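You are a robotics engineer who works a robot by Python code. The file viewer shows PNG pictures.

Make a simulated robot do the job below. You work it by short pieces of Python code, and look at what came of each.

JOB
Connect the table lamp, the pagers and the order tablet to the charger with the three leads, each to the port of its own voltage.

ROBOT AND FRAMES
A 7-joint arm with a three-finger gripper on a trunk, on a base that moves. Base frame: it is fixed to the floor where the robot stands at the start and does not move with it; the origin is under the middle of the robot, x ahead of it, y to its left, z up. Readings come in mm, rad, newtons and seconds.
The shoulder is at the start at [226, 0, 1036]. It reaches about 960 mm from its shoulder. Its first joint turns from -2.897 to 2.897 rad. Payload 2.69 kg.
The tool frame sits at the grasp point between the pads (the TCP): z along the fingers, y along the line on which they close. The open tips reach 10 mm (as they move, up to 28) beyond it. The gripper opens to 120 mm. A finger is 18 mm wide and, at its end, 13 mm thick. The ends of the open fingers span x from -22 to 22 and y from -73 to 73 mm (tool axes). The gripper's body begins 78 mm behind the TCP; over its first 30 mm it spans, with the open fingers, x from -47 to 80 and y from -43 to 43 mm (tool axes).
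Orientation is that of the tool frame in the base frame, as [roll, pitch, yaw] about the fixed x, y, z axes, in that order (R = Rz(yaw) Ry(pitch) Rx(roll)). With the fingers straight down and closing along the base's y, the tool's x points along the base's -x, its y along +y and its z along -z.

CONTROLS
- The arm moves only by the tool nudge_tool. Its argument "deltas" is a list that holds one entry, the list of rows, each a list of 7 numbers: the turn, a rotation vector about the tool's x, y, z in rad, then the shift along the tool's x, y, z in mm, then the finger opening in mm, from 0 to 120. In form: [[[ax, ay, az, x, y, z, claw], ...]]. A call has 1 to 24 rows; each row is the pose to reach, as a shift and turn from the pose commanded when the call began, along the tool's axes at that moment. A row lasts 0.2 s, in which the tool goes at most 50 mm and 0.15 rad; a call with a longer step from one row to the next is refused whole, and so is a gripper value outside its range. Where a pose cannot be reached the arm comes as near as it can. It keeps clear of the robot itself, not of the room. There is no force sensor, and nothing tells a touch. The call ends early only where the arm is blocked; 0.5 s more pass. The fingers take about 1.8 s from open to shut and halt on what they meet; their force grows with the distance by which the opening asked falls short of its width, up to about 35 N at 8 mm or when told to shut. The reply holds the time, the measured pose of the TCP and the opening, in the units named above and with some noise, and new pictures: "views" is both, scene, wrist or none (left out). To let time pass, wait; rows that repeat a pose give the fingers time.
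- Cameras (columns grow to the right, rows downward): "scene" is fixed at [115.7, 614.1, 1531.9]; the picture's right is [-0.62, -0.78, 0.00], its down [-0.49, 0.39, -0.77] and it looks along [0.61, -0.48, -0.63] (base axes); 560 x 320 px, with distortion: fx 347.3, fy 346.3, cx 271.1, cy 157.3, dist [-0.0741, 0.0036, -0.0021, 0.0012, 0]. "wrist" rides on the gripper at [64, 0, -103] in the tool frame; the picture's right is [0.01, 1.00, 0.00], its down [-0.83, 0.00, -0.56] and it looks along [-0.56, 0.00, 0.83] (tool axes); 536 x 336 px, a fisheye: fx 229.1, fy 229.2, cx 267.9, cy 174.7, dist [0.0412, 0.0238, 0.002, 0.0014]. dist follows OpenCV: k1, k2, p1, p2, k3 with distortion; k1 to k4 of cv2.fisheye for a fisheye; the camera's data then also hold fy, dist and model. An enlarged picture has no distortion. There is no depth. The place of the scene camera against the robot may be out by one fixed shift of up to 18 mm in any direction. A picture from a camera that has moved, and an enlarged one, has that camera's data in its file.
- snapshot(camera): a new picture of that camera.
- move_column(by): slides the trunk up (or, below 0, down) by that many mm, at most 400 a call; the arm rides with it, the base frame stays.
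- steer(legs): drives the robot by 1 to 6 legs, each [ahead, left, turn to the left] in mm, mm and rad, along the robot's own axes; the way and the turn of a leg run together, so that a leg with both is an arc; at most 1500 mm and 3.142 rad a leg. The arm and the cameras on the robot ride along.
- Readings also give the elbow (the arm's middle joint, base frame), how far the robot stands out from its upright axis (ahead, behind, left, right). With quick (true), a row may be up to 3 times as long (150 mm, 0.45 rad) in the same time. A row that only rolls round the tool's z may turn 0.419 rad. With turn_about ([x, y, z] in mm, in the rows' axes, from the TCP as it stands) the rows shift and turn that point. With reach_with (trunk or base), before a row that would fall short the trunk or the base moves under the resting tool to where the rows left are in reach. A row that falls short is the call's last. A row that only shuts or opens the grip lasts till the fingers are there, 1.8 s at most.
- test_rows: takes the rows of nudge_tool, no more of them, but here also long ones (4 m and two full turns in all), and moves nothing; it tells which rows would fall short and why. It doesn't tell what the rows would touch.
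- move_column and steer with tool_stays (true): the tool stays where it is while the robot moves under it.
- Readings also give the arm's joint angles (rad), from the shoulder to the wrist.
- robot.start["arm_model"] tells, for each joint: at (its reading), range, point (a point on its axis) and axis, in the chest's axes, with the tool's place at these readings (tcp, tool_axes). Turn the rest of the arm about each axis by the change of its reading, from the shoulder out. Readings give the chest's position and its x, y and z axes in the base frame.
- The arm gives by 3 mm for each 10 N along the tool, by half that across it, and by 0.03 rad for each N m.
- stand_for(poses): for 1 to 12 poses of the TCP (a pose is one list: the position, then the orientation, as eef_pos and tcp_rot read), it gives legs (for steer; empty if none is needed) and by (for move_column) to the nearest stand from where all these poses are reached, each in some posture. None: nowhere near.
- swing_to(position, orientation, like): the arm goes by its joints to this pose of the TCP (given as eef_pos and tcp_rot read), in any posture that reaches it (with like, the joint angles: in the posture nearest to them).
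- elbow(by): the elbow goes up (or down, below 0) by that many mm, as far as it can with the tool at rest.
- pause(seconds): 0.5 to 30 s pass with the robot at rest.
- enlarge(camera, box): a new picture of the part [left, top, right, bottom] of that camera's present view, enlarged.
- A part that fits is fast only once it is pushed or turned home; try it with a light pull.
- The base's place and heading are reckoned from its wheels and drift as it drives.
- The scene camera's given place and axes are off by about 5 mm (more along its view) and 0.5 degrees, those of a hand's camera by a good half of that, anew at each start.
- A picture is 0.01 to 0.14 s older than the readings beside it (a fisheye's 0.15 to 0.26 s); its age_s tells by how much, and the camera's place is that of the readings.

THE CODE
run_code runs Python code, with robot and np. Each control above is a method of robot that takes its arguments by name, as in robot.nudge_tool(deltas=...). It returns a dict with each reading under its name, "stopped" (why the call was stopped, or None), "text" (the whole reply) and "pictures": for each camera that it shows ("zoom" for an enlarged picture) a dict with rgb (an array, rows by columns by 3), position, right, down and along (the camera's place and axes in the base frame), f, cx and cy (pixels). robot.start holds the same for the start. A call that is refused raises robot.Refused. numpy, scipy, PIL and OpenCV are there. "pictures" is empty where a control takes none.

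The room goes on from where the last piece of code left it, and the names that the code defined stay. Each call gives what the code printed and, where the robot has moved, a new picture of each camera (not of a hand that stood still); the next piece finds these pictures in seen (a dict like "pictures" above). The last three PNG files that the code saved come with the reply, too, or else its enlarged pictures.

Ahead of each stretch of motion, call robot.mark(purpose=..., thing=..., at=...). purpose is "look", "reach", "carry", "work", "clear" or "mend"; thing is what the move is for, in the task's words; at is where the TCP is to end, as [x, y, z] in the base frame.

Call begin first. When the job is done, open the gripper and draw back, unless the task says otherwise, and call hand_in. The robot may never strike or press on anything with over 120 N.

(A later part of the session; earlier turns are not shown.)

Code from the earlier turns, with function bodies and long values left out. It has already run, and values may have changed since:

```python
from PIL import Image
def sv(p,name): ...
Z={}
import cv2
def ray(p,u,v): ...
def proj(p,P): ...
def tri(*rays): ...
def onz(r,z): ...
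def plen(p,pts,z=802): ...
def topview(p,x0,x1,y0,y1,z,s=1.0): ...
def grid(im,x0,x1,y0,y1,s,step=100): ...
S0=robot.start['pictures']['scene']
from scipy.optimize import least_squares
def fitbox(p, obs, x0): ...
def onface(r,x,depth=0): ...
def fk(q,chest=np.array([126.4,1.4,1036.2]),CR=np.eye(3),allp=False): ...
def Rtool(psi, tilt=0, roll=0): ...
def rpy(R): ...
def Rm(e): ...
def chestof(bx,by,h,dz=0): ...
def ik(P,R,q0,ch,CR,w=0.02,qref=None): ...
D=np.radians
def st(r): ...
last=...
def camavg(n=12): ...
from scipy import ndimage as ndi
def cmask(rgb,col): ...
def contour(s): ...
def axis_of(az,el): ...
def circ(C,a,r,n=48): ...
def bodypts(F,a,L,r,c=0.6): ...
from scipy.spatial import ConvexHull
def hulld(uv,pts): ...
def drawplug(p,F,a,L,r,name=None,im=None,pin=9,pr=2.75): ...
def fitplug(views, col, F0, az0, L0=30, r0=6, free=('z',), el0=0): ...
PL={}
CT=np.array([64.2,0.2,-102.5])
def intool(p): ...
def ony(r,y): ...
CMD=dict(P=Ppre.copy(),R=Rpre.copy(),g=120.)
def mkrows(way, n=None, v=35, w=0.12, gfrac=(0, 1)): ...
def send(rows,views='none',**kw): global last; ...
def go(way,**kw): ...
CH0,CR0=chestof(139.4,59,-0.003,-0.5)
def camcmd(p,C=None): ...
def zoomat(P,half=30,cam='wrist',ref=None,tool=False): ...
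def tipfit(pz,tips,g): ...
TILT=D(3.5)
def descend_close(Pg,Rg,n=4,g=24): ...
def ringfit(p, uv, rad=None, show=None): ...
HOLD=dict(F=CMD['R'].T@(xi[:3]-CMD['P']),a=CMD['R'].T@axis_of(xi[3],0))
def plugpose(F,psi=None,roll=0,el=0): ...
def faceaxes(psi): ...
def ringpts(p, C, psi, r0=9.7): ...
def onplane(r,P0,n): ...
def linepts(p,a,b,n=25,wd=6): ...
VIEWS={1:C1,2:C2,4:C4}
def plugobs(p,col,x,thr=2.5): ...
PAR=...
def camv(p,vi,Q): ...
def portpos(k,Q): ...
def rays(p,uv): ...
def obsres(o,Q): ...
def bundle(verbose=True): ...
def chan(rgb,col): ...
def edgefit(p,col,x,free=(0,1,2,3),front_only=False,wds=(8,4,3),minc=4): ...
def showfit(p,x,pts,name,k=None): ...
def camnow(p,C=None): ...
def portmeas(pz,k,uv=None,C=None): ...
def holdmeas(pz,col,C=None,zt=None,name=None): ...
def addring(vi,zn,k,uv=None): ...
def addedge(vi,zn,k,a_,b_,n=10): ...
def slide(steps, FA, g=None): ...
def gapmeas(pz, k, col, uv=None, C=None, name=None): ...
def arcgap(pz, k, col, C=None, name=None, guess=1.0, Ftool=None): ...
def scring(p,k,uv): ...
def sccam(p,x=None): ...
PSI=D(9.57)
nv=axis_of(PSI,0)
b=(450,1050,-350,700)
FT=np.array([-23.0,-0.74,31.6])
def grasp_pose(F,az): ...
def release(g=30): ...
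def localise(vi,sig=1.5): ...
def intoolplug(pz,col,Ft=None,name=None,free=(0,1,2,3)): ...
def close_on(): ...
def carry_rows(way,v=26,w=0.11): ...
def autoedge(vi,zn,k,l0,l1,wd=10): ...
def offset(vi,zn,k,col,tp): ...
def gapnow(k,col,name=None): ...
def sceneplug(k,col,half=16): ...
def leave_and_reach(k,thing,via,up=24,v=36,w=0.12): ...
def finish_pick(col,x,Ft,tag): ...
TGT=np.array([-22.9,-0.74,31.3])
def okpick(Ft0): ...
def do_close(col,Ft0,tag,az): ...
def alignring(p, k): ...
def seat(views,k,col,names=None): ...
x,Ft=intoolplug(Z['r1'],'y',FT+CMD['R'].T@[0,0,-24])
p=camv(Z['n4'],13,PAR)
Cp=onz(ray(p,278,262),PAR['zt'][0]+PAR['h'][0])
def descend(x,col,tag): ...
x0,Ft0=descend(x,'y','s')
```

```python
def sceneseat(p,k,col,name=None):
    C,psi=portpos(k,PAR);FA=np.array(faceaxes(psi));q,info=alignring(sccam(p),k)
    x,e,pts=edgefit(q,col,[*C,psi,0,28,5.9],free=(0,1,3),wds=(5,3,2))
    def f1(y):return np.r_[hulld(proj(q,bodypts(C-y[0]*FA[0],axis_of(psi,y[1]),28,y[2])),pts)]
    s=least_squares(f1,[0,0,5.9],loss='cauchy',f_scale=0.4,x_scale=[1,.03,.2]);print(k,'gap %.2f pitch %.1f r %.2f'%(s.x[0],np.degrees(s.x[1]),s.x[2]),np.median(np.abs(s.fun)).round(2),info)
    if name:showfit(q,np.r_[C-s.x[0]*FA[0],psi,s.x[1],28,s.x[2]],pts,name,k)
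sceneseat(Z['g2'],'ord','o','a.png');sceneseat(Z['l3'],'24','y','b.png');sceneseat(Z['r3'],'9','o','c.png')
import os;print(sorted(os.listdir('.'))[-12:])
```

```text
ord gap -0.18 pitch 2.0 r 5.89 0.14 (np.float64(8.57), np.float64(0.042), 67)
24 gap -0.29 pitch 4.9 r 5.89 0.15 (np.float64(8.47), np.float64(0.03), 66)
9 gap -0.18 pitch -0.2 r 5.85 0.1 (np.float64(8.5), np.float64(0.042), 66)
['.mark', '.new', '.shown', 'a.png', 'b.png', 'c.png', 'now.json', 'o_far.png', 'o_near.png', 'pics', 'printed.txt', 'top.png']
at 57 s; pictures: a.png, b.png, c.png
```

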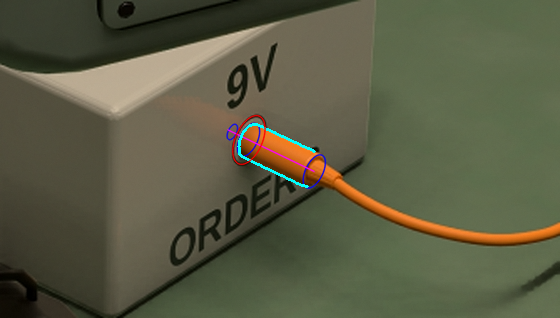

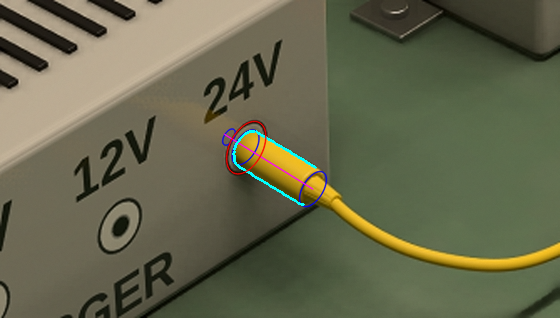

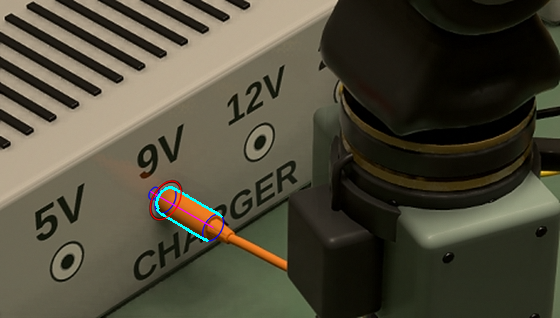

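```python
d=(Ft0-TGT)*0.75
r=send([[0,0,0,*d,30],[0,0,0,*d,0]])
Z['sb']=robot.enlarge(camera='wrist',box=[232,122,304,194])['pictures']['zoom']
x1,Ft1=intoolplug(Z['sb'],'y')
o=CT+PAR['ct'];HOLD['F']=o+(Ft1-o)*(31.1-o[2])/(Ft1[2]-o[2]);print(HOLD)
PAR['pag'][:2]=(Cp[:2]+PAR['pag'][:2])/2
F0=CMD['P']+CMD['R']@HOLD['F'];az=x[3];C,psi=portpos('pag',PAR);ROLL=D(38)
way=[(*plugpose(F0+[0,3,28],az),0),(*plugpose([748,320,858],D(50),ROLL*0.45),0),(*plugpose(C-55*nv+[0,-4,8],D(15),ROLL*0.93),0),(*plugpose(C-17*nv+[0,0,0.8],None,ROLL),0)]
rows=carry_rows(way,w=0.115)
print(way[-1][0],way[-1][1][:,2])
print(robot.test_rows(deltas=[rows.tolist()])['text'])
q,e=ik(way[-1][0],way[-1][1],np.array(last['joint angles']),CH0,CR0);print(q,e,fk(q,CH0,CR0,True)[2][3:6])
```

```text
stop None t 57.7 cmd [698.46 182.56 830.21] read-cmd [-0.46 -1.16 -0.31] fk-cmd [-0.45  1.   -1.67] rot mrad [ 1.58 -1.91 -0.22] g 12.0 
 q [ 0.84  1.75 -1.56  2.33  1.7  -1.4   0.08] elbow [624.5, -182.9, 1099.3] chest [263.7, 57.8, 1037.6] [-613.0, 0.0]
Ftool [-23.41  -0.89  29.96] az rel -1.05 0.42 183
{'F': array([-24.17,  -0.89,  31.1 ]), 'a': array([-1.  ,  0.  ,  0.06])}
20 24.9 0.132
[824.18 371.64 857.34] [-0.04  0.62 -0.79]
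every row is in reach
[ 0.56  1.55 -1.54  1.81  1.84 -1.    1.03] 1.9615563812193965e-05 [[ 687.3  -103.72 1030.48]
 [ 757.08   -5.52 1034.11]
 [ 834.01  226.71 1042.58]]
at 58 s; pictures: scene, wrist, 143_zoom.png
```

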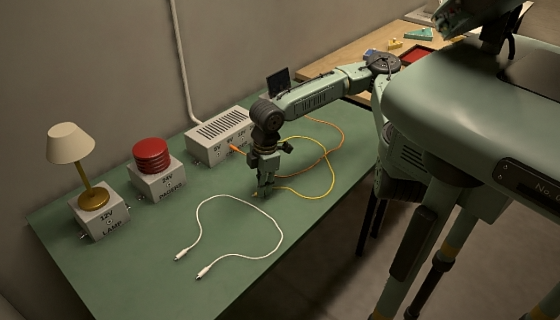

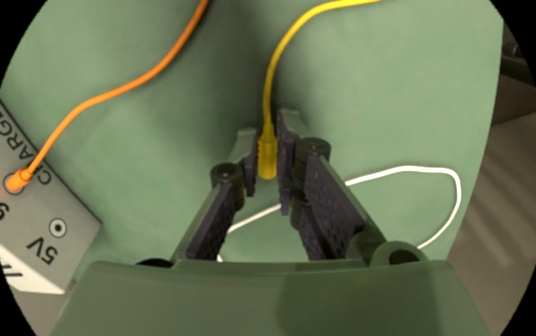

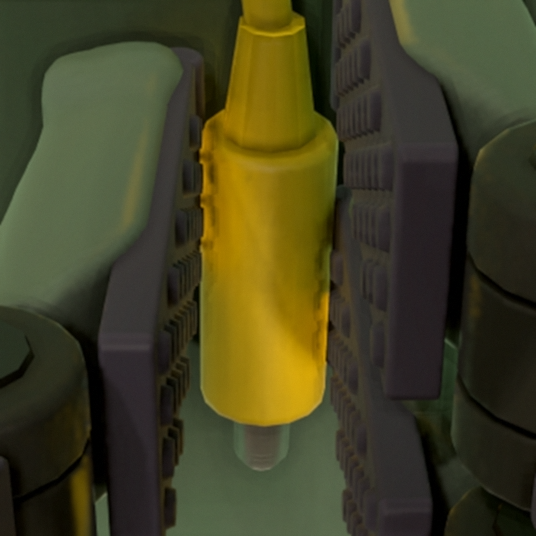

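```python
HOLD['F']=o+(Ft1-o)*(30.3-o[2])/(Ft1[2]-o[2]);print(HOLD)
F0=CMD['P']+CMD['R']@HOLD['F']
way=[(*plugpose(F0+[0,3,28],az),0),(*plugpose([748,320,858],D(50),ROLL*0.45),0),(*plugpose(C-55*nv+[0,-4,8],D(15),ROLL*0.93),0),(*plugpose(C-17*nv+[0,0,0.8],None,ROLL),0)]
robot.mark(purpose='carry',thing='yellow plug to the pagers',at=list(map(float,way[-1][0])))
r=send(carry_rows(way,w=0.115));VIEWS[15]=dict(CMD)
Z['t1']=robot.enlarge(camera='wrist',box=[236,143,300,207])['pictures']['zoom']
Z['t2']=zoomat(C+[-10,-30,50],36,'scene',sccam(S0))
```

```text
{'F': array([-23.64,  -0.89,  30.3 ]), 'a': array([-1.  ,  0.  ,  0.06])}
20 25.1 0.132
stop None t 62.3 cmd [824.68 372.21 856.74] read-cmd [ 0.12  0.89 -0.84] fk-cmd [-0.05  2.67 -3.43] rot mrad [-2.33 -2.41  1.66] g 12.0 
 q [ 0.55  1.6  -1.59  1.81  1.89 -0.94  1.01] elbow [689.2, -103.9, 1047.5] chest [265.0, 57.6, 1038.4] [-613.0, 0.0]
at 62 s; pictures: scene, wrist, 147_zoom.png, 148_zoom.png
```

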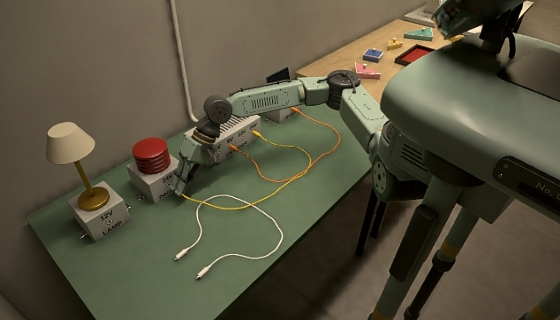

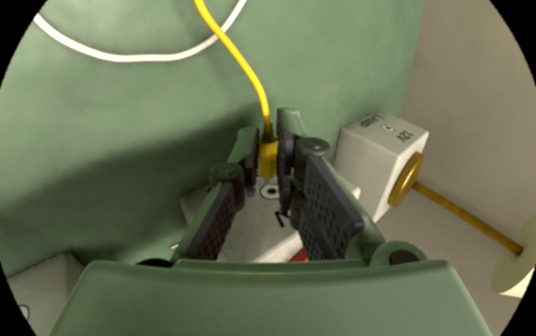

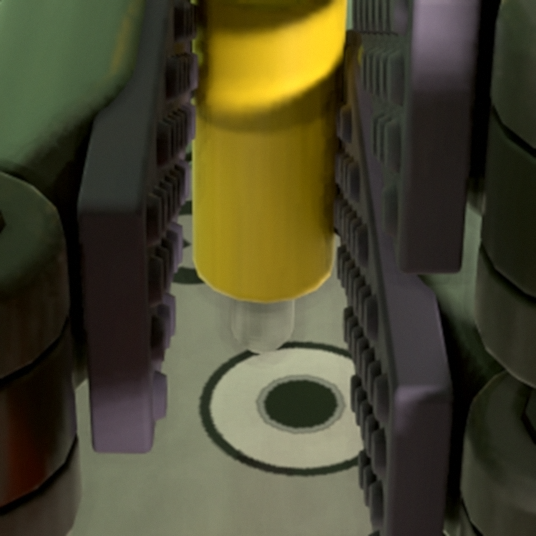

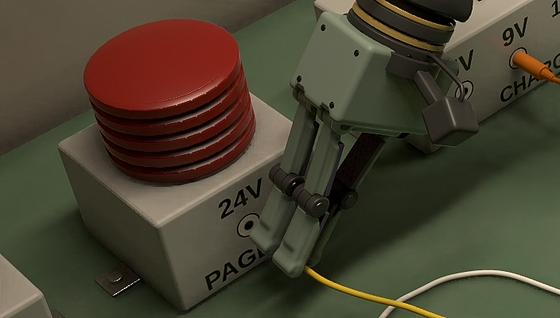

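```python
Z['t3']=robot.enlarge(camera='wrist',box=[170,140,380,262])['pictures']['zoom']
Z['t4']=robot.enlarge(camera='wrist',box=[355,105,420,155])['pictures']['zoom']
Z['t5']=robot.enlarge(camera='wrist',box=[172,170,232,230])['pictures']['zoom']
def toolaxes(C=None):
    C=C or CMD;l=C['R'][:,1]-nv*(C['R'][:,1]@nv);l/=np.linalg.norm(l);return np.array([nv,l,np.cross(nv,l)])
TA=toolaxes();print(TA)
p=camnow(Z['t1']);x,e,pts=edgefit(p,'y',[*(CMD['P']+CMD['R']@HOLD['F']),PSI,0,28,5.88],free=(0,1,3));print('Ftool',CMD['R'].T@(x[:3]-CMD['P']),np.degrees(x[3]),e)
Fw=x[:3];Fw=p['position']+(Fw-p['position'])*((CMD['P']+CMD['R']@HOLD['F']-p['position'])@CMD['R'][:,2])/((Fw-p['position'])@CMD['R'][:,2])
Cr,_,q=portmeas(Z['t1'],'pag',(301,407));print('ring alone',Cr,q,TA@(Cr-Fw))
for zz in (832.7,834.2):
    Cz=p['position']+(Cr-p['position'])*(zz-p['position'][2])/(Cr[2]-p['position'][2]);print(zz,Cz,TA@(Cz-Fw))
tip=onplane(ray(p,263,351),Fw,TA[2]);print('tip',TA@(tip-Fw))
```

```text
[[ 0.99  0.17  0.  ]
 [-0.13  0.78  0.62]
 [ 0.1  -0.61  0.79]]
Ftool [-23.79  -0.8   30.38] 8.58855586677808 0.49901449638937834
ring alone [862.96 399.38 834.89] (np.float64(8.799), np.float64(0.061), 62) [16.73  3.45 -1.01]
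832.7 [865.14 401.6  832.7 ] [19.24  3.54 -3.86]
834.2 [863.65 400.08 834.2 ] [17.52  3.48 -1.9 ]
tip [9.52 0.1  0.  ]
at 62 s; pictures: 150_zoom.png, 151_zoom.png, 152_zoom.png
```

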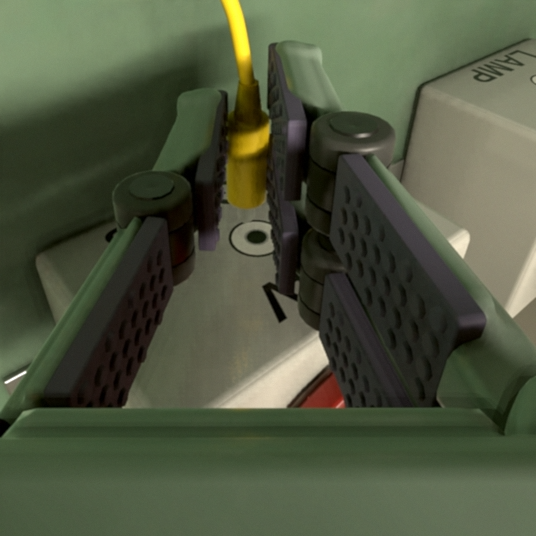

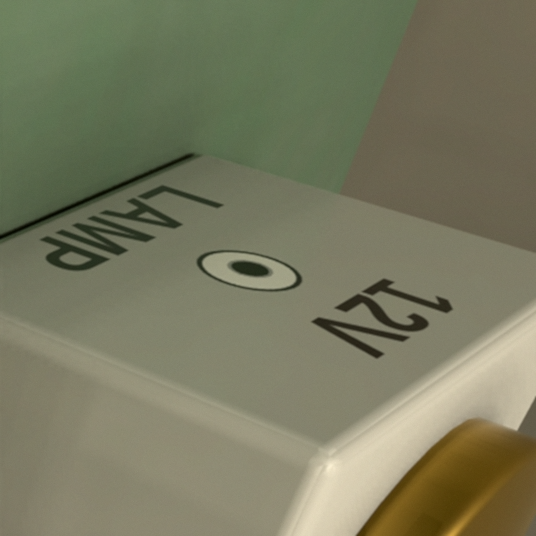

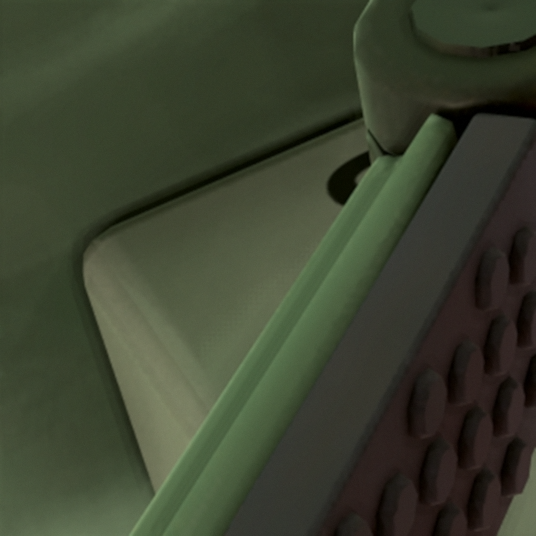

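```python
def ringoffset(pz,k,col,uv,tp):
    TA=toolaxes();p=camnow(pz);Fg=CMD['P']+CMD['R']@HOLD['F'];x,e,pts=edgefit(p,col,[*Fg,PSI,0,28,5.88],free=(0,1,3))
    Fw=p['position']+(x[:3]-p['position'])*((Fg-p['position'])@CMD['R'][:,2])/((x[:3]-p['position'])@CMD['R'][:,2])
    Cr,_,q=portmeas(pz,k,uv);print('Ftool',CMD['R'].T@(Fw-CMD['P']),'ring alone',Cr,q,TA@(Cr-Fw))
    C0=portpos(k,PAR)[0];Cn=onplane((p['position'],Cr-p['position']),C0,nv);print('by face plane',Cn,TA@(Cn-Fw))
    Cz=onz((p['position'],Cr-p['position']),834.0);print('by height',Cz,TA@(Cz-Fw))
    if tp:print('tip',TA@(onplane(ray(p,*tp),Fw,TA[2])-Fw))
robot.mark(purpose='work',thing='yellow plug into the pagers',at=list(map(float,CMD['P']+TA.T@[16.8,3.3,-0.9])))
r=slide([(2.2,2.2,-0.6),(4.2,3.2,-0.9),(4.8,3.3,-0.9)],TA)
Z['u1']=robot.enlarge(camera='wrist',box=[236,143,300,207])['pictures']['zoom']
ringoffset(Z['u1'],'pag','y',(264,372),(263,351))
```

```text
stop None t 63.0 cmd [828.89 376.12 858.06] read-cmd [ 0.61  0.38 -1.36] fk-cmd [ 0.25  2.   -3.16] rot mrad [-0.28 -2.24  3.06] g 12.0 
 q [ 0.54  1.6  -1.58  1.79  1.89 -0.94  1.  ] elbow [691.5, -98.4, 1047.8] chest [265.0, 57.6, 1038.4] [-613.0, 0.0]
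Ftool [-23.74  -0.84  30.3 ] ring alone [862.44 400.18 835.16] (np.float64(8.818), np.float64(0.055), 68) [11.54  1.04 -0.43]
by face plane [862.92 400.68 834.65] [12.1   1.05 -1.09]
by height [863.52 401.31 834.  ] [12.8   1.06 -1.92]
tip [9.52 0.14 0.  ]
at 63 s; pictures: scene, wrist, 154_zoom.png
```

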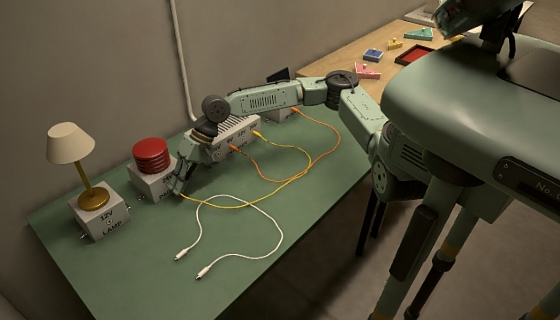

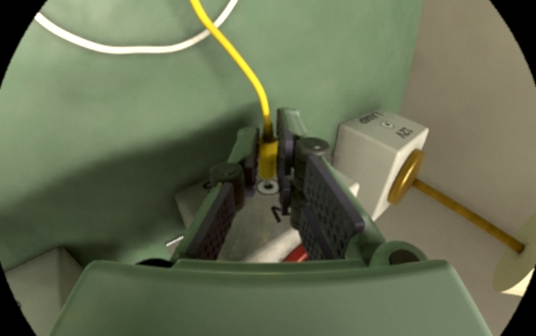

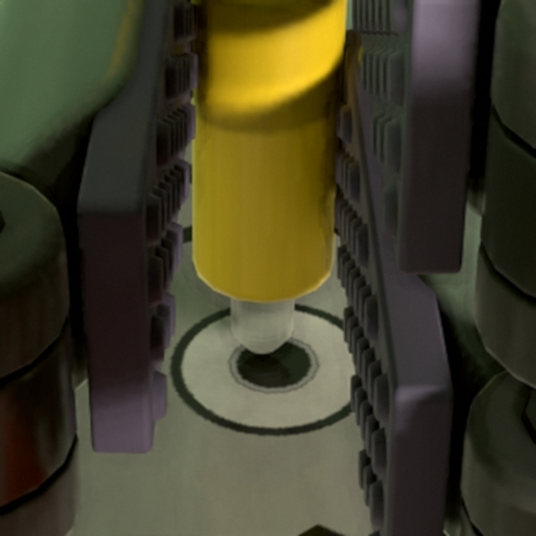

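```python
r=slide([(1.2,0.45,-0.3),(3,0.45,-0.3),(5.2,0.45,-0.3),(7.3,0.45,-0.3)],TA)
g,Z['u2']=gapnow('pag','y')
```

```text
stop None t 64.1 cmd [835.99 377.86 858.1 ] read-cmd [-2.59 -0.06  1.1 ] fk-cmd [-1.28  1.01 -3.3 ] rot mrad [-2.42  0.39  1.32] g 12.0 
 q [ 0.53  1.59 -1.58  1.76  1.9  -0.96  0.98] elbow [693.0, -96.4, 1044.5] chest [264.5, 57.3, 1038.5] [-613.0, 0.0]
gap 6.75 side -0.00 score -169.7 hand lag [2.38 3.73 2.16] Ftool [-24.17  -0.87  30.35]
at 64 s; pictures: scene, wrist, 157_zoom.png
```

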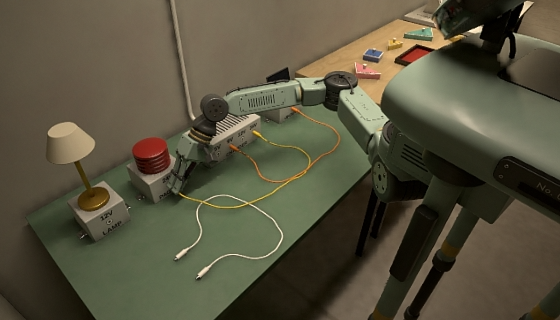

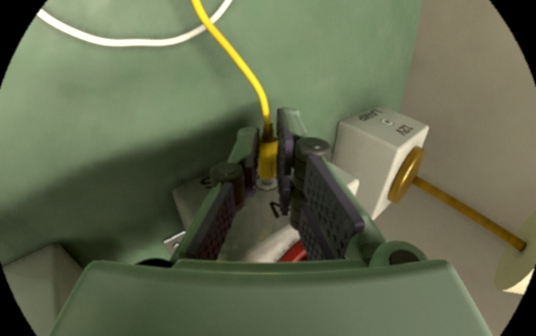

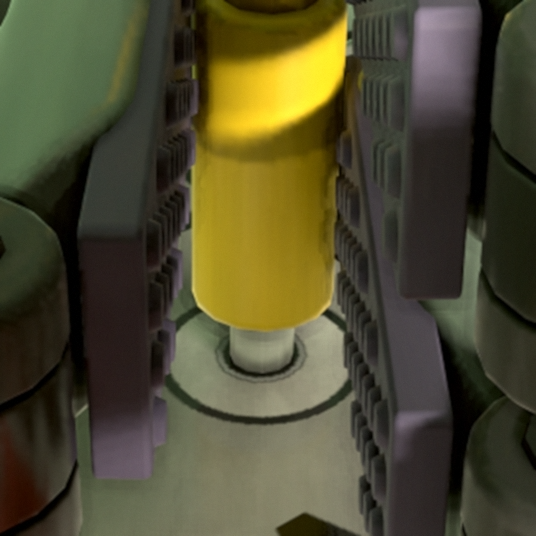

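```python
r=slide([(2.6,0,0.6),(5.3,0,0.6),(8,0,0.6),(9.9,0,0.6)],TA)
g,Z['u3']=gapnow('pag','y')
if g<-0.25:
    r=slide([(-3,0,0),(-5.7,0,0)],TA)
    g,Z['u4']=gapnow('pag','y')
```

```text
stop None t 65.0 cmd [845.82 379.14 858.58] read-cmd [-4.72 -1.44 -1.08] fk-cmd [-5.19  0.7  -3.83] rot mrad [-2.78 10.83 -0.64] g 12.0 
 q [ 0.52  1.58 -1.57  1.73  1.91 -0.98  0.96] elbow [693.2, -91.5, 1044.7] chest [263.2, 57.7, 1039.1] [-613.0, 0.0]
gap 0.15 side 0.10 score -101.7 hand lag [5.68 3.42 2.7 ] Ftool [-24.17  -0.88  30.35]
at 65 s; pictures: scene, wrist, 160_zoom.png
```

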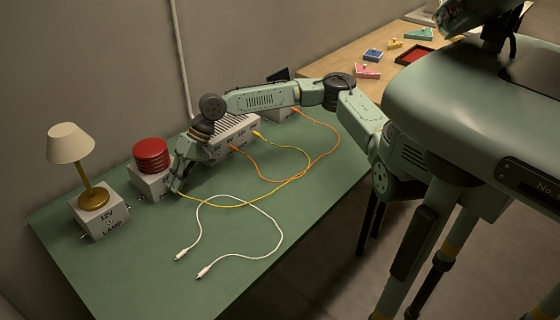

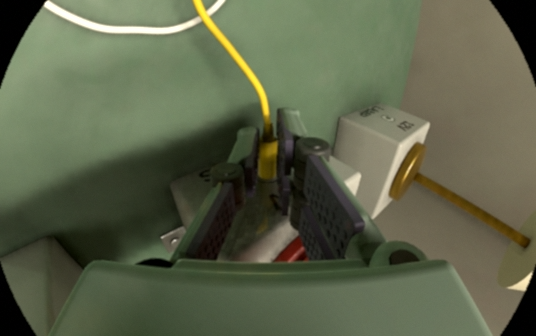

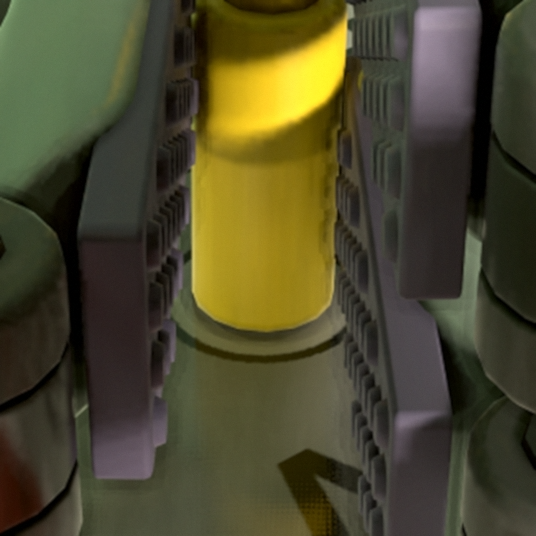

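```python
r=slide([(1.5,0,0.2)],TA)
g,Z['u4']=gapnow('pag','y')
```

```text
stop None t 65.4 cmd [847.32 379.27 858.74] read-cmd [-6.02 -1.57 -1.04] fk-cmd [-6.63  1.19 -3.92] rot mrad [-0.9  15.04 -1.17] g 12.0 
 q [ 0.51  1.58 -1.57  1.73  1.92 -0.98  0.96] elbow [693.1, -90.3, 1041.0] chest [263.0, 57.6, 1039.1] [-613.0, 0.0]
gap -0.35 side 0.10 score -87.2 hand lag [6.63 3.3  2.86] Ftool [-24.12  -0.88  30.34]
at 65 s; pictures: scene, wrist, 163_zoom.png
```

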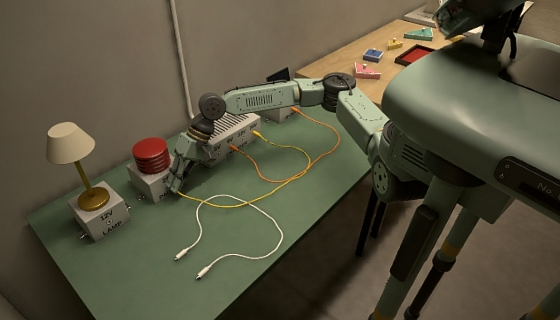

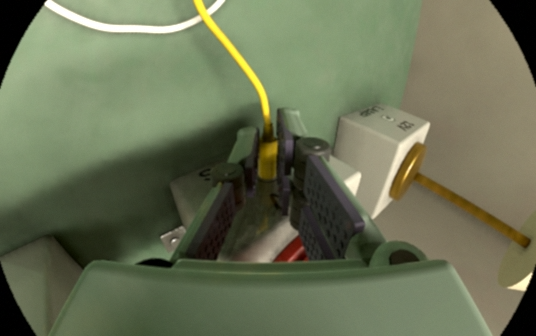

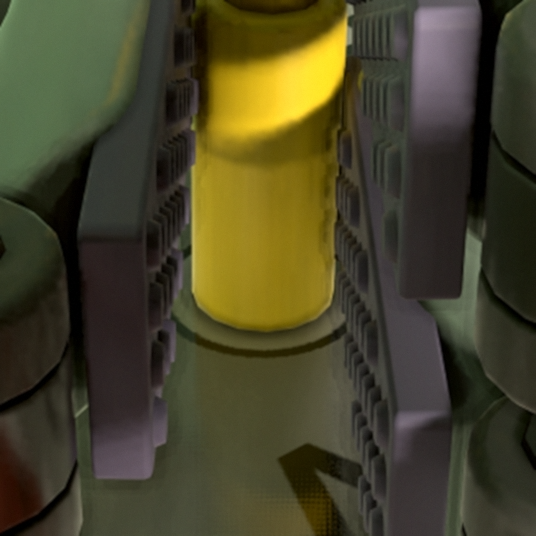

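```python
Z['u5']=zoomat(C+[0,-40,70],30,'scene',sccam(S0))
Z['u6']=zoomat(C+[0,-15,20],14,'scene',sccam(S0))
Z['u7']=robot.enlarge(camera='wrist',box=[215,170,335,270])['pictures']['zoom']
```

```text
at 65 s; pictures: 165_zoom.png, 166_zoom.png, 167_zoom.png
```

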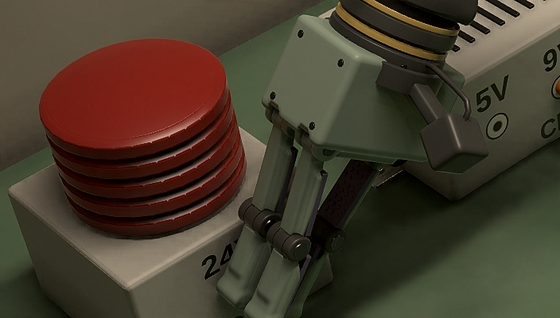

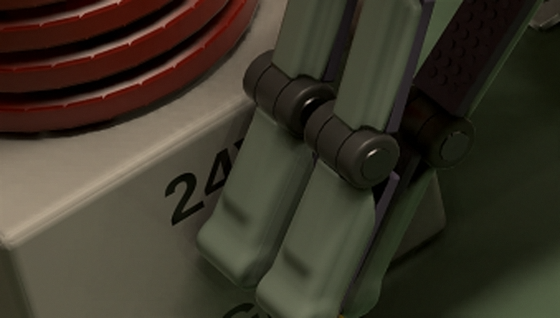

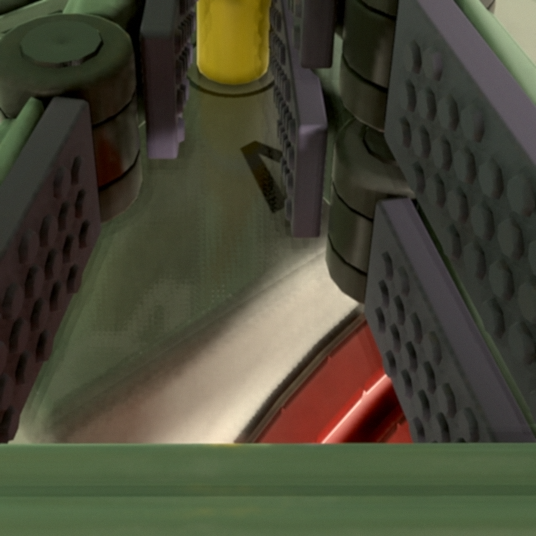

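```python
r=slide([(1.1,0,0)],TA)
g,Z['u8']=gapnow('pag','y')
```

```text
stop None t 65.7 cmd [848.4  379.45 858.74] read-cmd [-7.   -1.75 -0.94] fk-cmd [-8.17  0.85 -3.81] rot mrad [ 0.11 15.83 -0.56] g 12.0 
 q [ 0.51  1.58 -1.57  1.72  1.92 -0.99  0.95] elbow [693.1, -90.3, 1041.0] chest [263.0, 57.6, 1039.1] [-613.0, 0.0]
gap -0.45 side 0.10 score -90.9 hand lag [7.62 3.29 2.86] Ftool [-24.11  -0.89  30.33]
at 66 s; pictures: scene, wrist, 169_zoom.png
```

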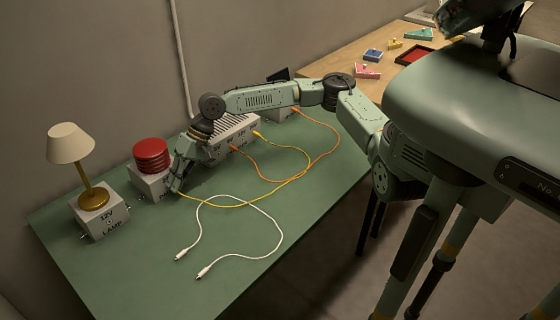

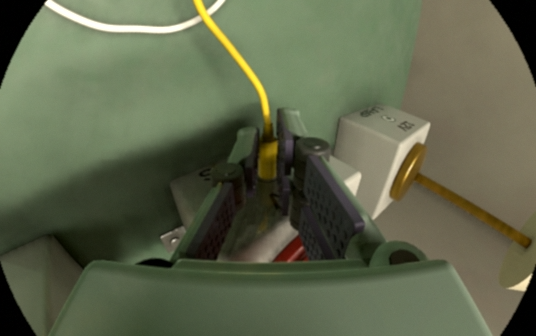

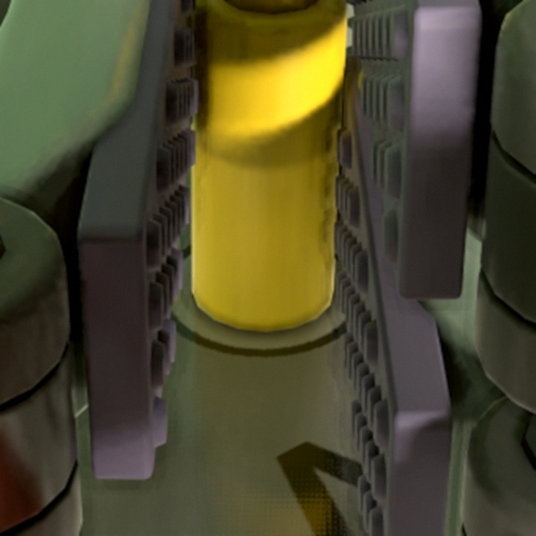

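```python
r=slide([(-4,0,0),(-7.5,0,0),(-9.4,0,0)],TA)
g,Z['u9']=gapnow('pag','y')
Image.fromarray(grid(topview(sccam(robot.snapshot(camera='scene')['pictures']['scene']),*b,797,1.2),*b,1.2)).save('top.png')
Z['v1']=zoomat(portpos('12',PAR)[0]-15*nv,16,'scene',sccam(S0));sceneseat(Z['v1'],'24','y');sceneseat(Z['v1'],'9','o')
Z['v2']=zoomat(portpos('ord',PAR)[0]-15*nv,14,'scene',sccam(S0));sceneseat(Z['v2'],'ord','o')
Image.fromarray(np.vstack([Z['v1']['rgb'],Z['v2']['rgb']]).astype(np.uint8)).save('a.png')
```

```text
stop None t 67.1 cmd [839.13 377.89 858.74] read-cmd [ 1.67  0.11 -1.44] fk-cmd [0.45 1.66 1.51] rot mrad [-2.38 -0.22  2.11] g 12.0 
 q [ 0.52  1.61 -1.58  1.75  1.92 -0.95  0.97] elbow [694.8, -91.9, 1046.4] chest [263.9, 57.6, 1033.0] [-613.0, 0.0]
gap -0.20 side 0.10 score -94.2 hand lag [-1.52  3.27  2.86] Ftool [-24.12  -0.9   30.32]
Traceback (most recent call last):
  File "code54", line 4, in sceneseat
    x,e,pts=edgefit(q,col,[*C,psi,0,28,5.9],free=(0,1,3),wds=(5,3,2))
            ~~~~~~~^^^^^^^^^^^^^^^^^^^^^^^^^^^^^^^^^^^^^^^^^^^^^^^^^^
  File "code25", line 23, in edgefit
    s=least_squares(f,x[free],loss='cauchy',f_scale=0.7,x_scale=np.array([1,1,1,.03,.03,1,.2])[free]);x[free]=s.x
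  File "code25", line 22, in f
    xx=x.copy();xx[free]=y;return hulld(proj(p,bodypts(xx[:3],axis_of(xx[3],xx[4]),xx[5],xx[6])),pts)
                                  ~~~~~^^^^^^^^^^^^^^^^^^^^^^^^^^^^^^^^^^^^^^^^^^^^^^^^^^^^^^^^^^^^^^
  File "code12", line 22, in hulld
    h=ConvexHull(uv);return (pts@h.equations[:,:2].T+h.equations[:,2]).max(1)
                             ~~~^~~~~~~~~~~~~~~~~~~~
ValueError: matmul: Input operand 1 has a mismatch in its core dimension 0, with gufunc signature (n?,k),(k,m?)->(n?,m?) (size 2 is different from 0)
at 67 s; pictures: scene, wrist, top.png
```

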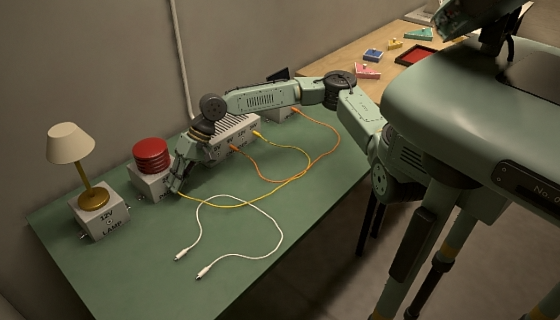

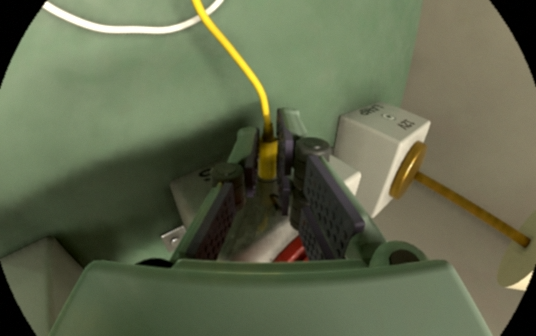

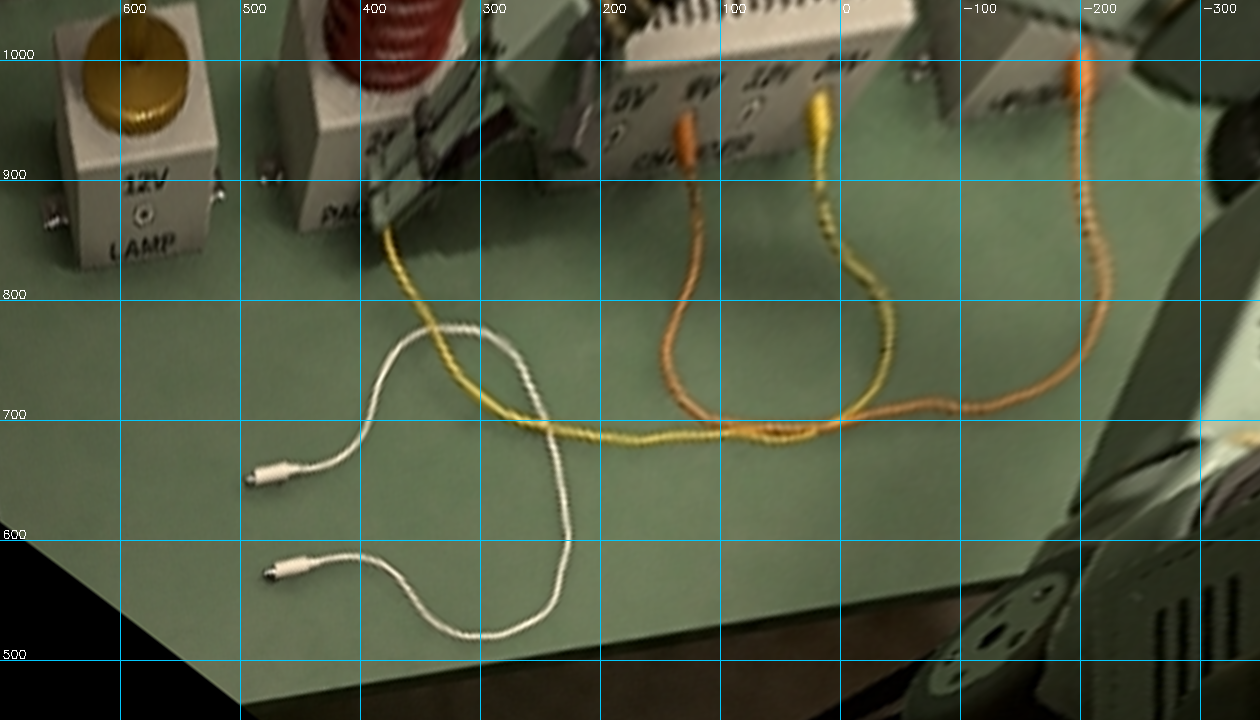

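```python
def edgefit(p,col,x,free=(0,1,2,3),wds=(8,4,3),minc=4):
    x=np.array(x,float);g=chan(p['rgb'],col);free=list(free)
    for wd in wds:
        a=axis_of(x[3],x[4]);uv=proj(p,bodypts(x[:3],a,x[5],x[6]));h=ConvexHull(uv);V=uv[h.vertices];V=np.vstack([V,V[:1]])
        s=np.r_[0,np.cumsum(np.linalg.norm(np.diff(V,axis=0),axis=1))];ss=np.linspace(0,s[-1],220,endpoint=False)
        Q=np.c_[np.interp(ss,s,V[:,0]),np.interp(ss,s,V[:,1])]
        N=h.equations[np.argmax(Q@h.equations[:,:2].T+h.equations[:,2],axis=1),:2]
        rel=hulld(proj(p,np.vstack([circ(x[:3]-(x[5]-1)*a,a,4.9),circ(x[:3]-(x[5]+12)*a,a,3.5)])),Q);pts=[]
        for q,n,re in zip(Q,N,rel):
            if re<2:continue
            t=np.arange(-wd,wd+.01,0.1);c=q+np.outer(t,n)
            if c.min()<1 or c[:,0].max()>g.shape[1]-2 or c[:,1].max()>g.shape[0]-2:continue
            v=ndi.map_coordinates(g,[c[:,1],c[:,0]],order=3,prefilter=False);dv=np.gradient(v)*10;k=np.argmin(dv)
            if 0<k<len(t)-1 and dv[k]<-minc:pts.append(c[k])
        pts=np.array(pts)
        def f(y):
            xx=x.copy();xx[free]=y;return hulld(proj(p,bodypts(xx[:3],axis_of(xx[3],xx[4]),xx[5],xx[6])),pts)
        s=least_squares(f,x[free],loss='cauchy',f_scale=0.7,x_scale=np.array([1,1,1,.03,.03,1,.2])[free]);x[free]=s.x
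    return x,float(np.median(np.abs(s.fun))),pts
Z['v2']=zoomat(portpos('ord',PAR)[0]-15*nv,14,'scene',sccam(S0))
sceneseat(Z['v1'],'24','y');sceneseat(Z['v1'],'9','o');sceneseat(Z['v2'],'ord','o')
Image.fromarray(np.vstack([Z['v1']['rgb'],Z['v2']['rgb']]).astype(np.uint8)).save('a.png')
Z['v3']=robot.enlarge(camera='scene',box=[168,240,228,286])['pictures']['zoom']
p=sccam(Z['v3'])
for k in ('w_far','w_near'):
    x,e,pts=edgefit(p,'w',[*PL[k][:4],0,28,5.9],free=(0,1,3),wds=(8,4,2));print(k,x,np.degrees(x[3]),e,PL[k][:3]);showfit(p,x,pts,k+'.png')
```

```text
24 gap -0.24 pitch 4.3 r 5.88 0.12 (np.float64(8.48), np.float64(0.035), 66)
9 gap -0.16 pitch 0.0 r 5.89 0.13 (np.float64(8.51), np.float64(0.045), 66)
ord gap -0.19 pitch 2.1 r 5.89 0.14 (np.float64(8.57), np.float64(0.043), 67)
w_far [647.88 486.63 800.81   1.78   0.    28.     5.9 ] 101.86523567206322 0.08319898747593868 [649.21 486.81 800.81]
w_near [571.63 470.08 800.81   1.78   0.    28.     5.9 ] 102.20199155196185 0.09203899013817107 [571.38 470.14 800.81]
at 67 s; pictures: a.png, w_far.png, w_near.png
```

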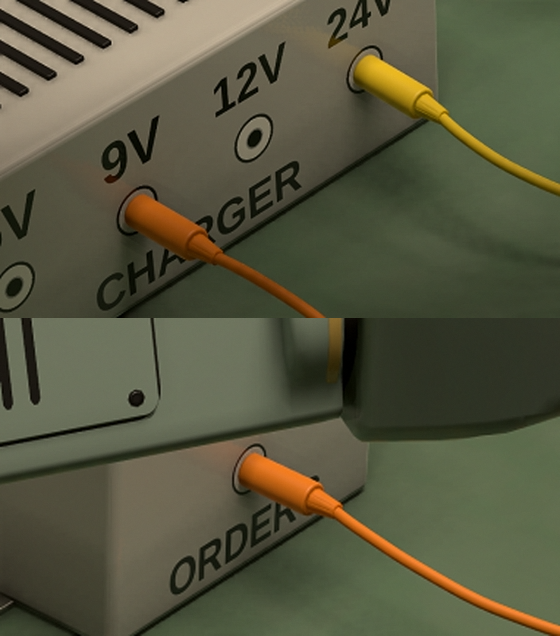

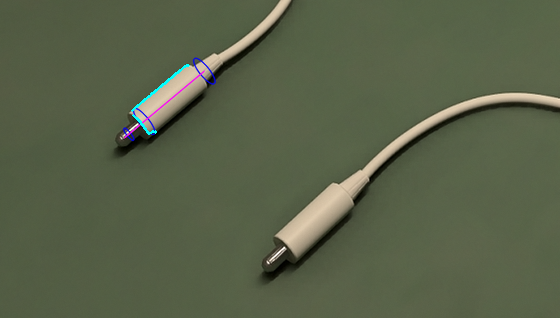

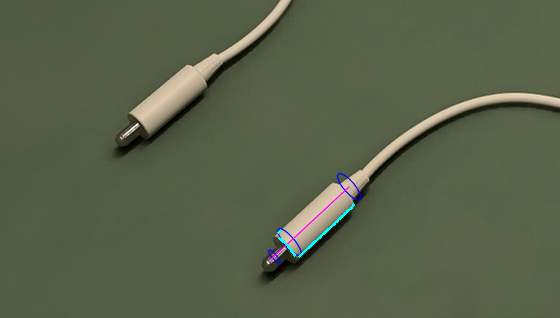

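```python
for k,azd in (('w_far',101.9),('w_near',102.2)):
    PL[k][3]=D(azd);PL[k][:3]+=2.5*axis_of(D(azd),0)
def leave_and_reach(k,thing,via,up=24,v=36,w=0.12,back=32):
    Pg,Rg=grasp_pose(PL[k][:3],PL[k][3])
    P1=CMD['P']-CMD['R'][:,2]*back-nv*8
    way=[(P1,CMD['R'],30)]+[(P,R,30) for P,R in via]+[(Pg+[0,0,up],Rg,30)]
    t=robot.test_rows(deltas=[carry_rows(way,v=v,w=w).tolist()])['text'];print(t);assert 'every row' in t
    robot.mark(purpose='clear',thing='plug just seated',at=list(map(float,P1)))
    send([[0,0,0,0,0,0,30]])
    robot.mark(purpose='reach',thing=thing,at=list(map(float,Pg)))
    return send(carry_rows(way,v=v,w=w))
r=leave_and_reach('w_far','white lead, plug for the charger 12V port',[(np.array([745,400,915.]),Rtool(D(52),TILT,D(17)))],back=40)
VIEWS[16]=dict(CMD)
Z['w1']=robot.enlarge(camera='wrist',box=[228,105,308,185])['pictures']['zoom']
x,Ft=intoolplug(Z['w1'],'w',FT+CMD['R'].T@[0,0,-24],name='a.png')
Z['w2']=zoomat(portpos('pag',PAR)[0]-15*nv,14,'scene',sccam(S0));sceneseat(Z['w2'],'pag','y','b.png')
```

```text
23 17.3 0.137
every row is in reach
stop None t 67.9 cmd [839.13 377.89 858.74] read-cmd [-0.23 -0.79 -0.14] fk-cmd [-0.45  1.94  1.71] rot mrad [-1.42 -1.97 -0.53] g 29.5 
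 q [ 0.53  1.61 -1.58  1.75  1.92 -0.95  0.97] elbow [691.7, -92.8, 1049.1] chest [263.8, 57.4, 1033.0] [-613.0, 0.0]
23 17.3 0.137
stop None t 72.8 cmd [653.1  464.76 854.95] read-cmd [ 0.4  -0.76 -0.25] fk-cmd [-0.46  1.1  -2.69] rot mrad [ 0.4  -0.91 -3.1 ] g 29.5 
 q [-0.01  1.77 -1.59  1.84  1.76 -1.44  0.06] elbow [713.3, 96.1, 1107.6] chest [262.6, 57.3, 1037.0] [-613.0, 0.0]
Ftool [-21.01   0.27  54.77] az rel 0.75 0.1 189
Traceback (most recent call last):
  File "code54", line 3, in sceneseat
    C,psi=portpos(k,PAR);FA=np.array(faceaxes(psi));q,info=alignring(sccam(p),k)
                                                           ~~~~~~~~~^^^^^^^^^^^^
  File "code51", line 12, in alignring
    uvs,Cc,r0,e=ringpts(p,C1,psi,8.59)
                ~~~~~~~^^^^^^^^^^^^^^^
  File "code23", line 20, in ringpts
    s=least_squares(lambda x:np.linalg.norm(xy-x[:2],axis=1)-x[2],[0,0,r0],loss='cauchy',f_scale=0.12)
  File "code23", line 20, in <lambda>
    s=least_squares(lambda x:np.linalg.norm(xy-x[:2],axis=1)-x[2],[0,0,r0],loss='cauchy',f_scale=0.12)
                                            ~~^~~~~~
ValueError: operands could not be broadcast together with shapes (0,) (2,)
at 73 s; pictures: scene, wrist, a.png
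```

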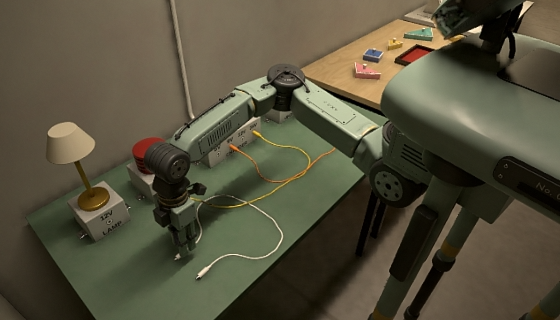

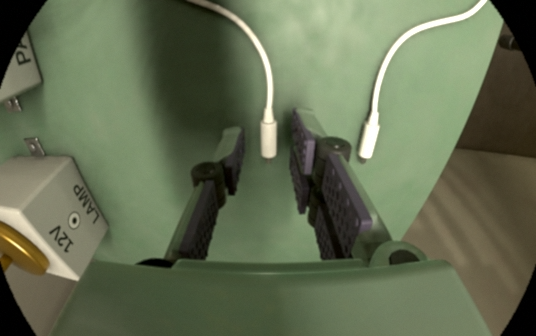

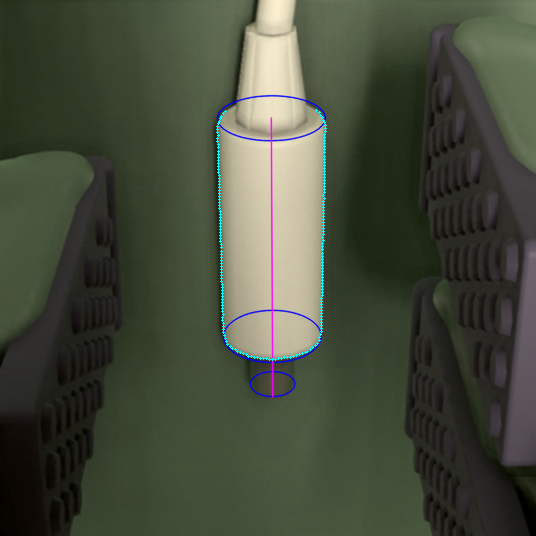

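```python
Z['w3']=robot.enlarge(camera='wrist',box=[340,100,400,170])['pictures']['zoom']
xn,e,pts=edgefit(camnow(Z['w3']),'w',[*PL['w_near'][:4],0,28,5.89],wds=(24,10,4,3));print('near',xn,np.degrees(xn[3]),e,len(pts))
xn,e,pts=edgefit(camnow(Z['w3']),'w',[*xn[:2],x[2],xn[3],0,28,5.89],free=(0,1,3),wds=(10,4,3));print('near',xn,np.degrees(xn[3]),e,len(pts),'far',x);PL['w_near']=xn
Z['w4']=zoomat(portpos('lamp',PAR)[0],24);print(portmeas(Z['w4'],'lamp',(268,268)),PAR['lamp'])
TGT=np.array([-24.1,-0.74,30.7])
Rg=Rtool(x[3],TILT);Pg=x[:3]-Rg@TGT
l=mkrows([(Pg,Rg,30)],n=4)[-1];rows=np.outer([0.25,0.6,0.85,0.96,1.0,1.0],l);rows[:,6]=30;rows[-1,6]=0
r=send(rows)
Z['xb']=robot.enlarge(camera='wrist',box=[232,122,304,194])['pictures']['zoom']
x1,Ft1=intoolplug(Z['xb'],'w',TGT)
```

```text
near [571.54 470.73 802.52   1.79   0.    28.     5.89] 102.7110055228622 0.10666008746849798 188
near [570.92 471.21 801.56   1.79   0.    28.     5.89] 102.6860692465815 0.45248466435322143 188 far [647.82 488.49 801.56   1.79   0.    28.     5.89]
(array([831.91, 584.66, 833.14]), np.float64(0.16702800941585735), (np.float64(8.902), np.float64(0.027), 90)) [832.88 581.67   0.17]
stop None t 74.7 cmd [652.78 463.03 830.73] read-cmd [-0.18 -0.63 -0.43] fk-cmd [-0.18  0.56  0.8 ] rot mrad [-1.42  0.08  2.9 ] g 11.9 
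 q [-0.01  1.76 -1.63  1.85  1.73 -1.4   0.05] elbow [716.2, 92.5, 1100.5] chest [262.9, 57.8, 1035.2] [-613.0, 0.0]
Ftool [-24.19  -0.64  31.01] az rel -0.49 0.4 183
at 75 s; pictures: scene, wrist, 184_zoom.png, 185_zoom.png, 187_zoom.png
```

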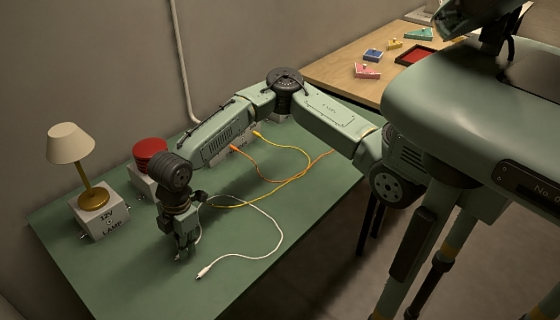

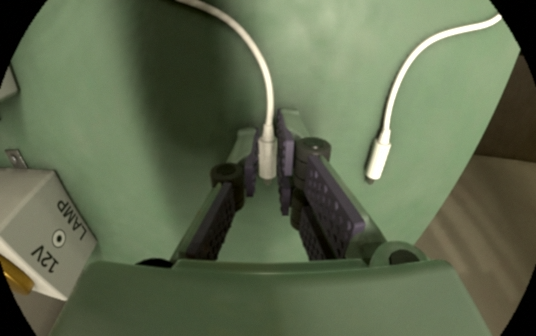

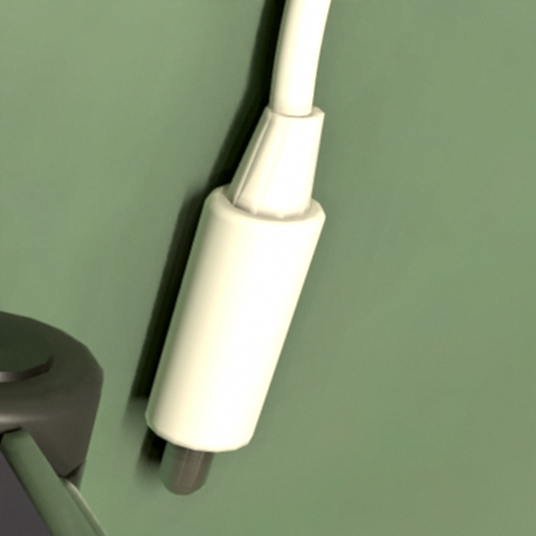

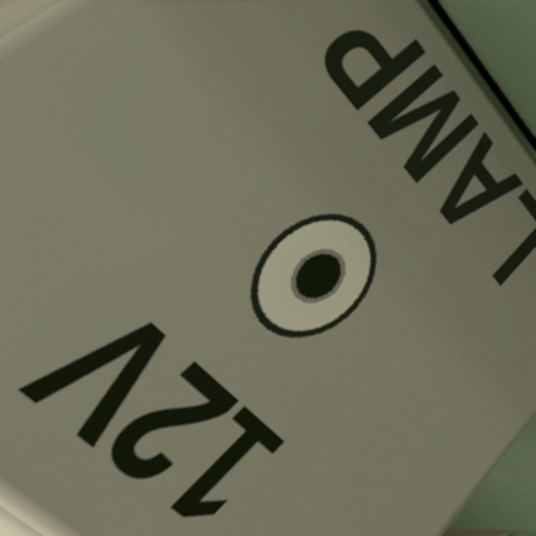

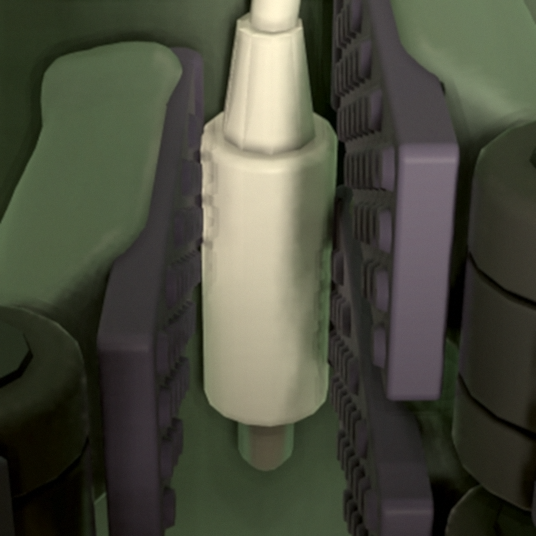

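```python
PAR['lamp'][:2]=[832.2,584.0]
HOLD['F']=o+(Ft1-o)*(30.8-o[2])/(Ft1[2]-o[2]);print(HOLD)
F0=CMD['P']+CMD['R']@HOLD['F'];az=x[3];C,psi=portpos('12',PAR)
way=[(*plugpose(F0+[-2,0,45],az),0),(*plugpose([648,450,985],D(92)),0),(*plugpose([722,265,985],D(55)),0),(*plugpose(C-75*nv+[0,4,40],D(15)),0),(*plugpose(C-17*nv+[0,0,1.0]),0)]
rows=mkrows(way[:-1]+[(*plugpose(C-32*nv+[0,0,6]),0)],n=21,v=40,w=0.12)
l=mkrows([way[-1]],n=2)[-1];a_=rows[-1]
rows=np.vstack([rows,a_+(l-a_)*0.55,a_+(l-a_)*0.88,l]);print(len(rows),np.linalg.norm(np.diff(rows[:,3:6],axis=0),axis=1).round(0),np.linalg.norm(np.diff(rows[:,:3],axis=0),axis=1).max())
t=robot.test_rows(deltas=[rows.tolist()])['text'];print(t)
if 'every row' in t:
    robot.mark(purpose='carry',thing='white plug to the charger 12V port',at=list(map(float,way[-1][0])))
    r=send(rows);VIEWS[17]=dict(CMD)
    Z['y1']=robot.enlarge(camera='wrist',box=[236,143,300,207])['pictures']['zoom']
    Z['y2']=zoomat(np.array([720,290,810]),45,'scene',sccam(S0))
```

```text
{'F': array([-24.05,  -0.64,  30.8 ]), 'a': array([-1.  ,  0.  ,  0.06])}
24 [18. 26. 42. 49. 37. 17. 27. 36. 41. 42. 37. 37. 42. 44. 42. 37. 27. 24. 19. 10.  9.  5.  2.] 0.13447397251749502
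every row is in reach
stop None t 79.9 cmd [870.56  97.12 862.97] read-cmd [-0.16 -2.12 -0.07] fk-cmd [-0.1   0.01  2.82] rot mrad [-5.75 -0.91 -2.56] g 11.9 
 q [ 0.84  1.74 -1.54  1.82  1.71 -1.51  0.8 ] elbow [622.8, -186.8, 1096.2] chest [264.1, 58.0, 1033.3] [-613.0, 0.0]
at 80 s; pictures: scene, wrist, 191_zoom.png, 192_zoom.png
```

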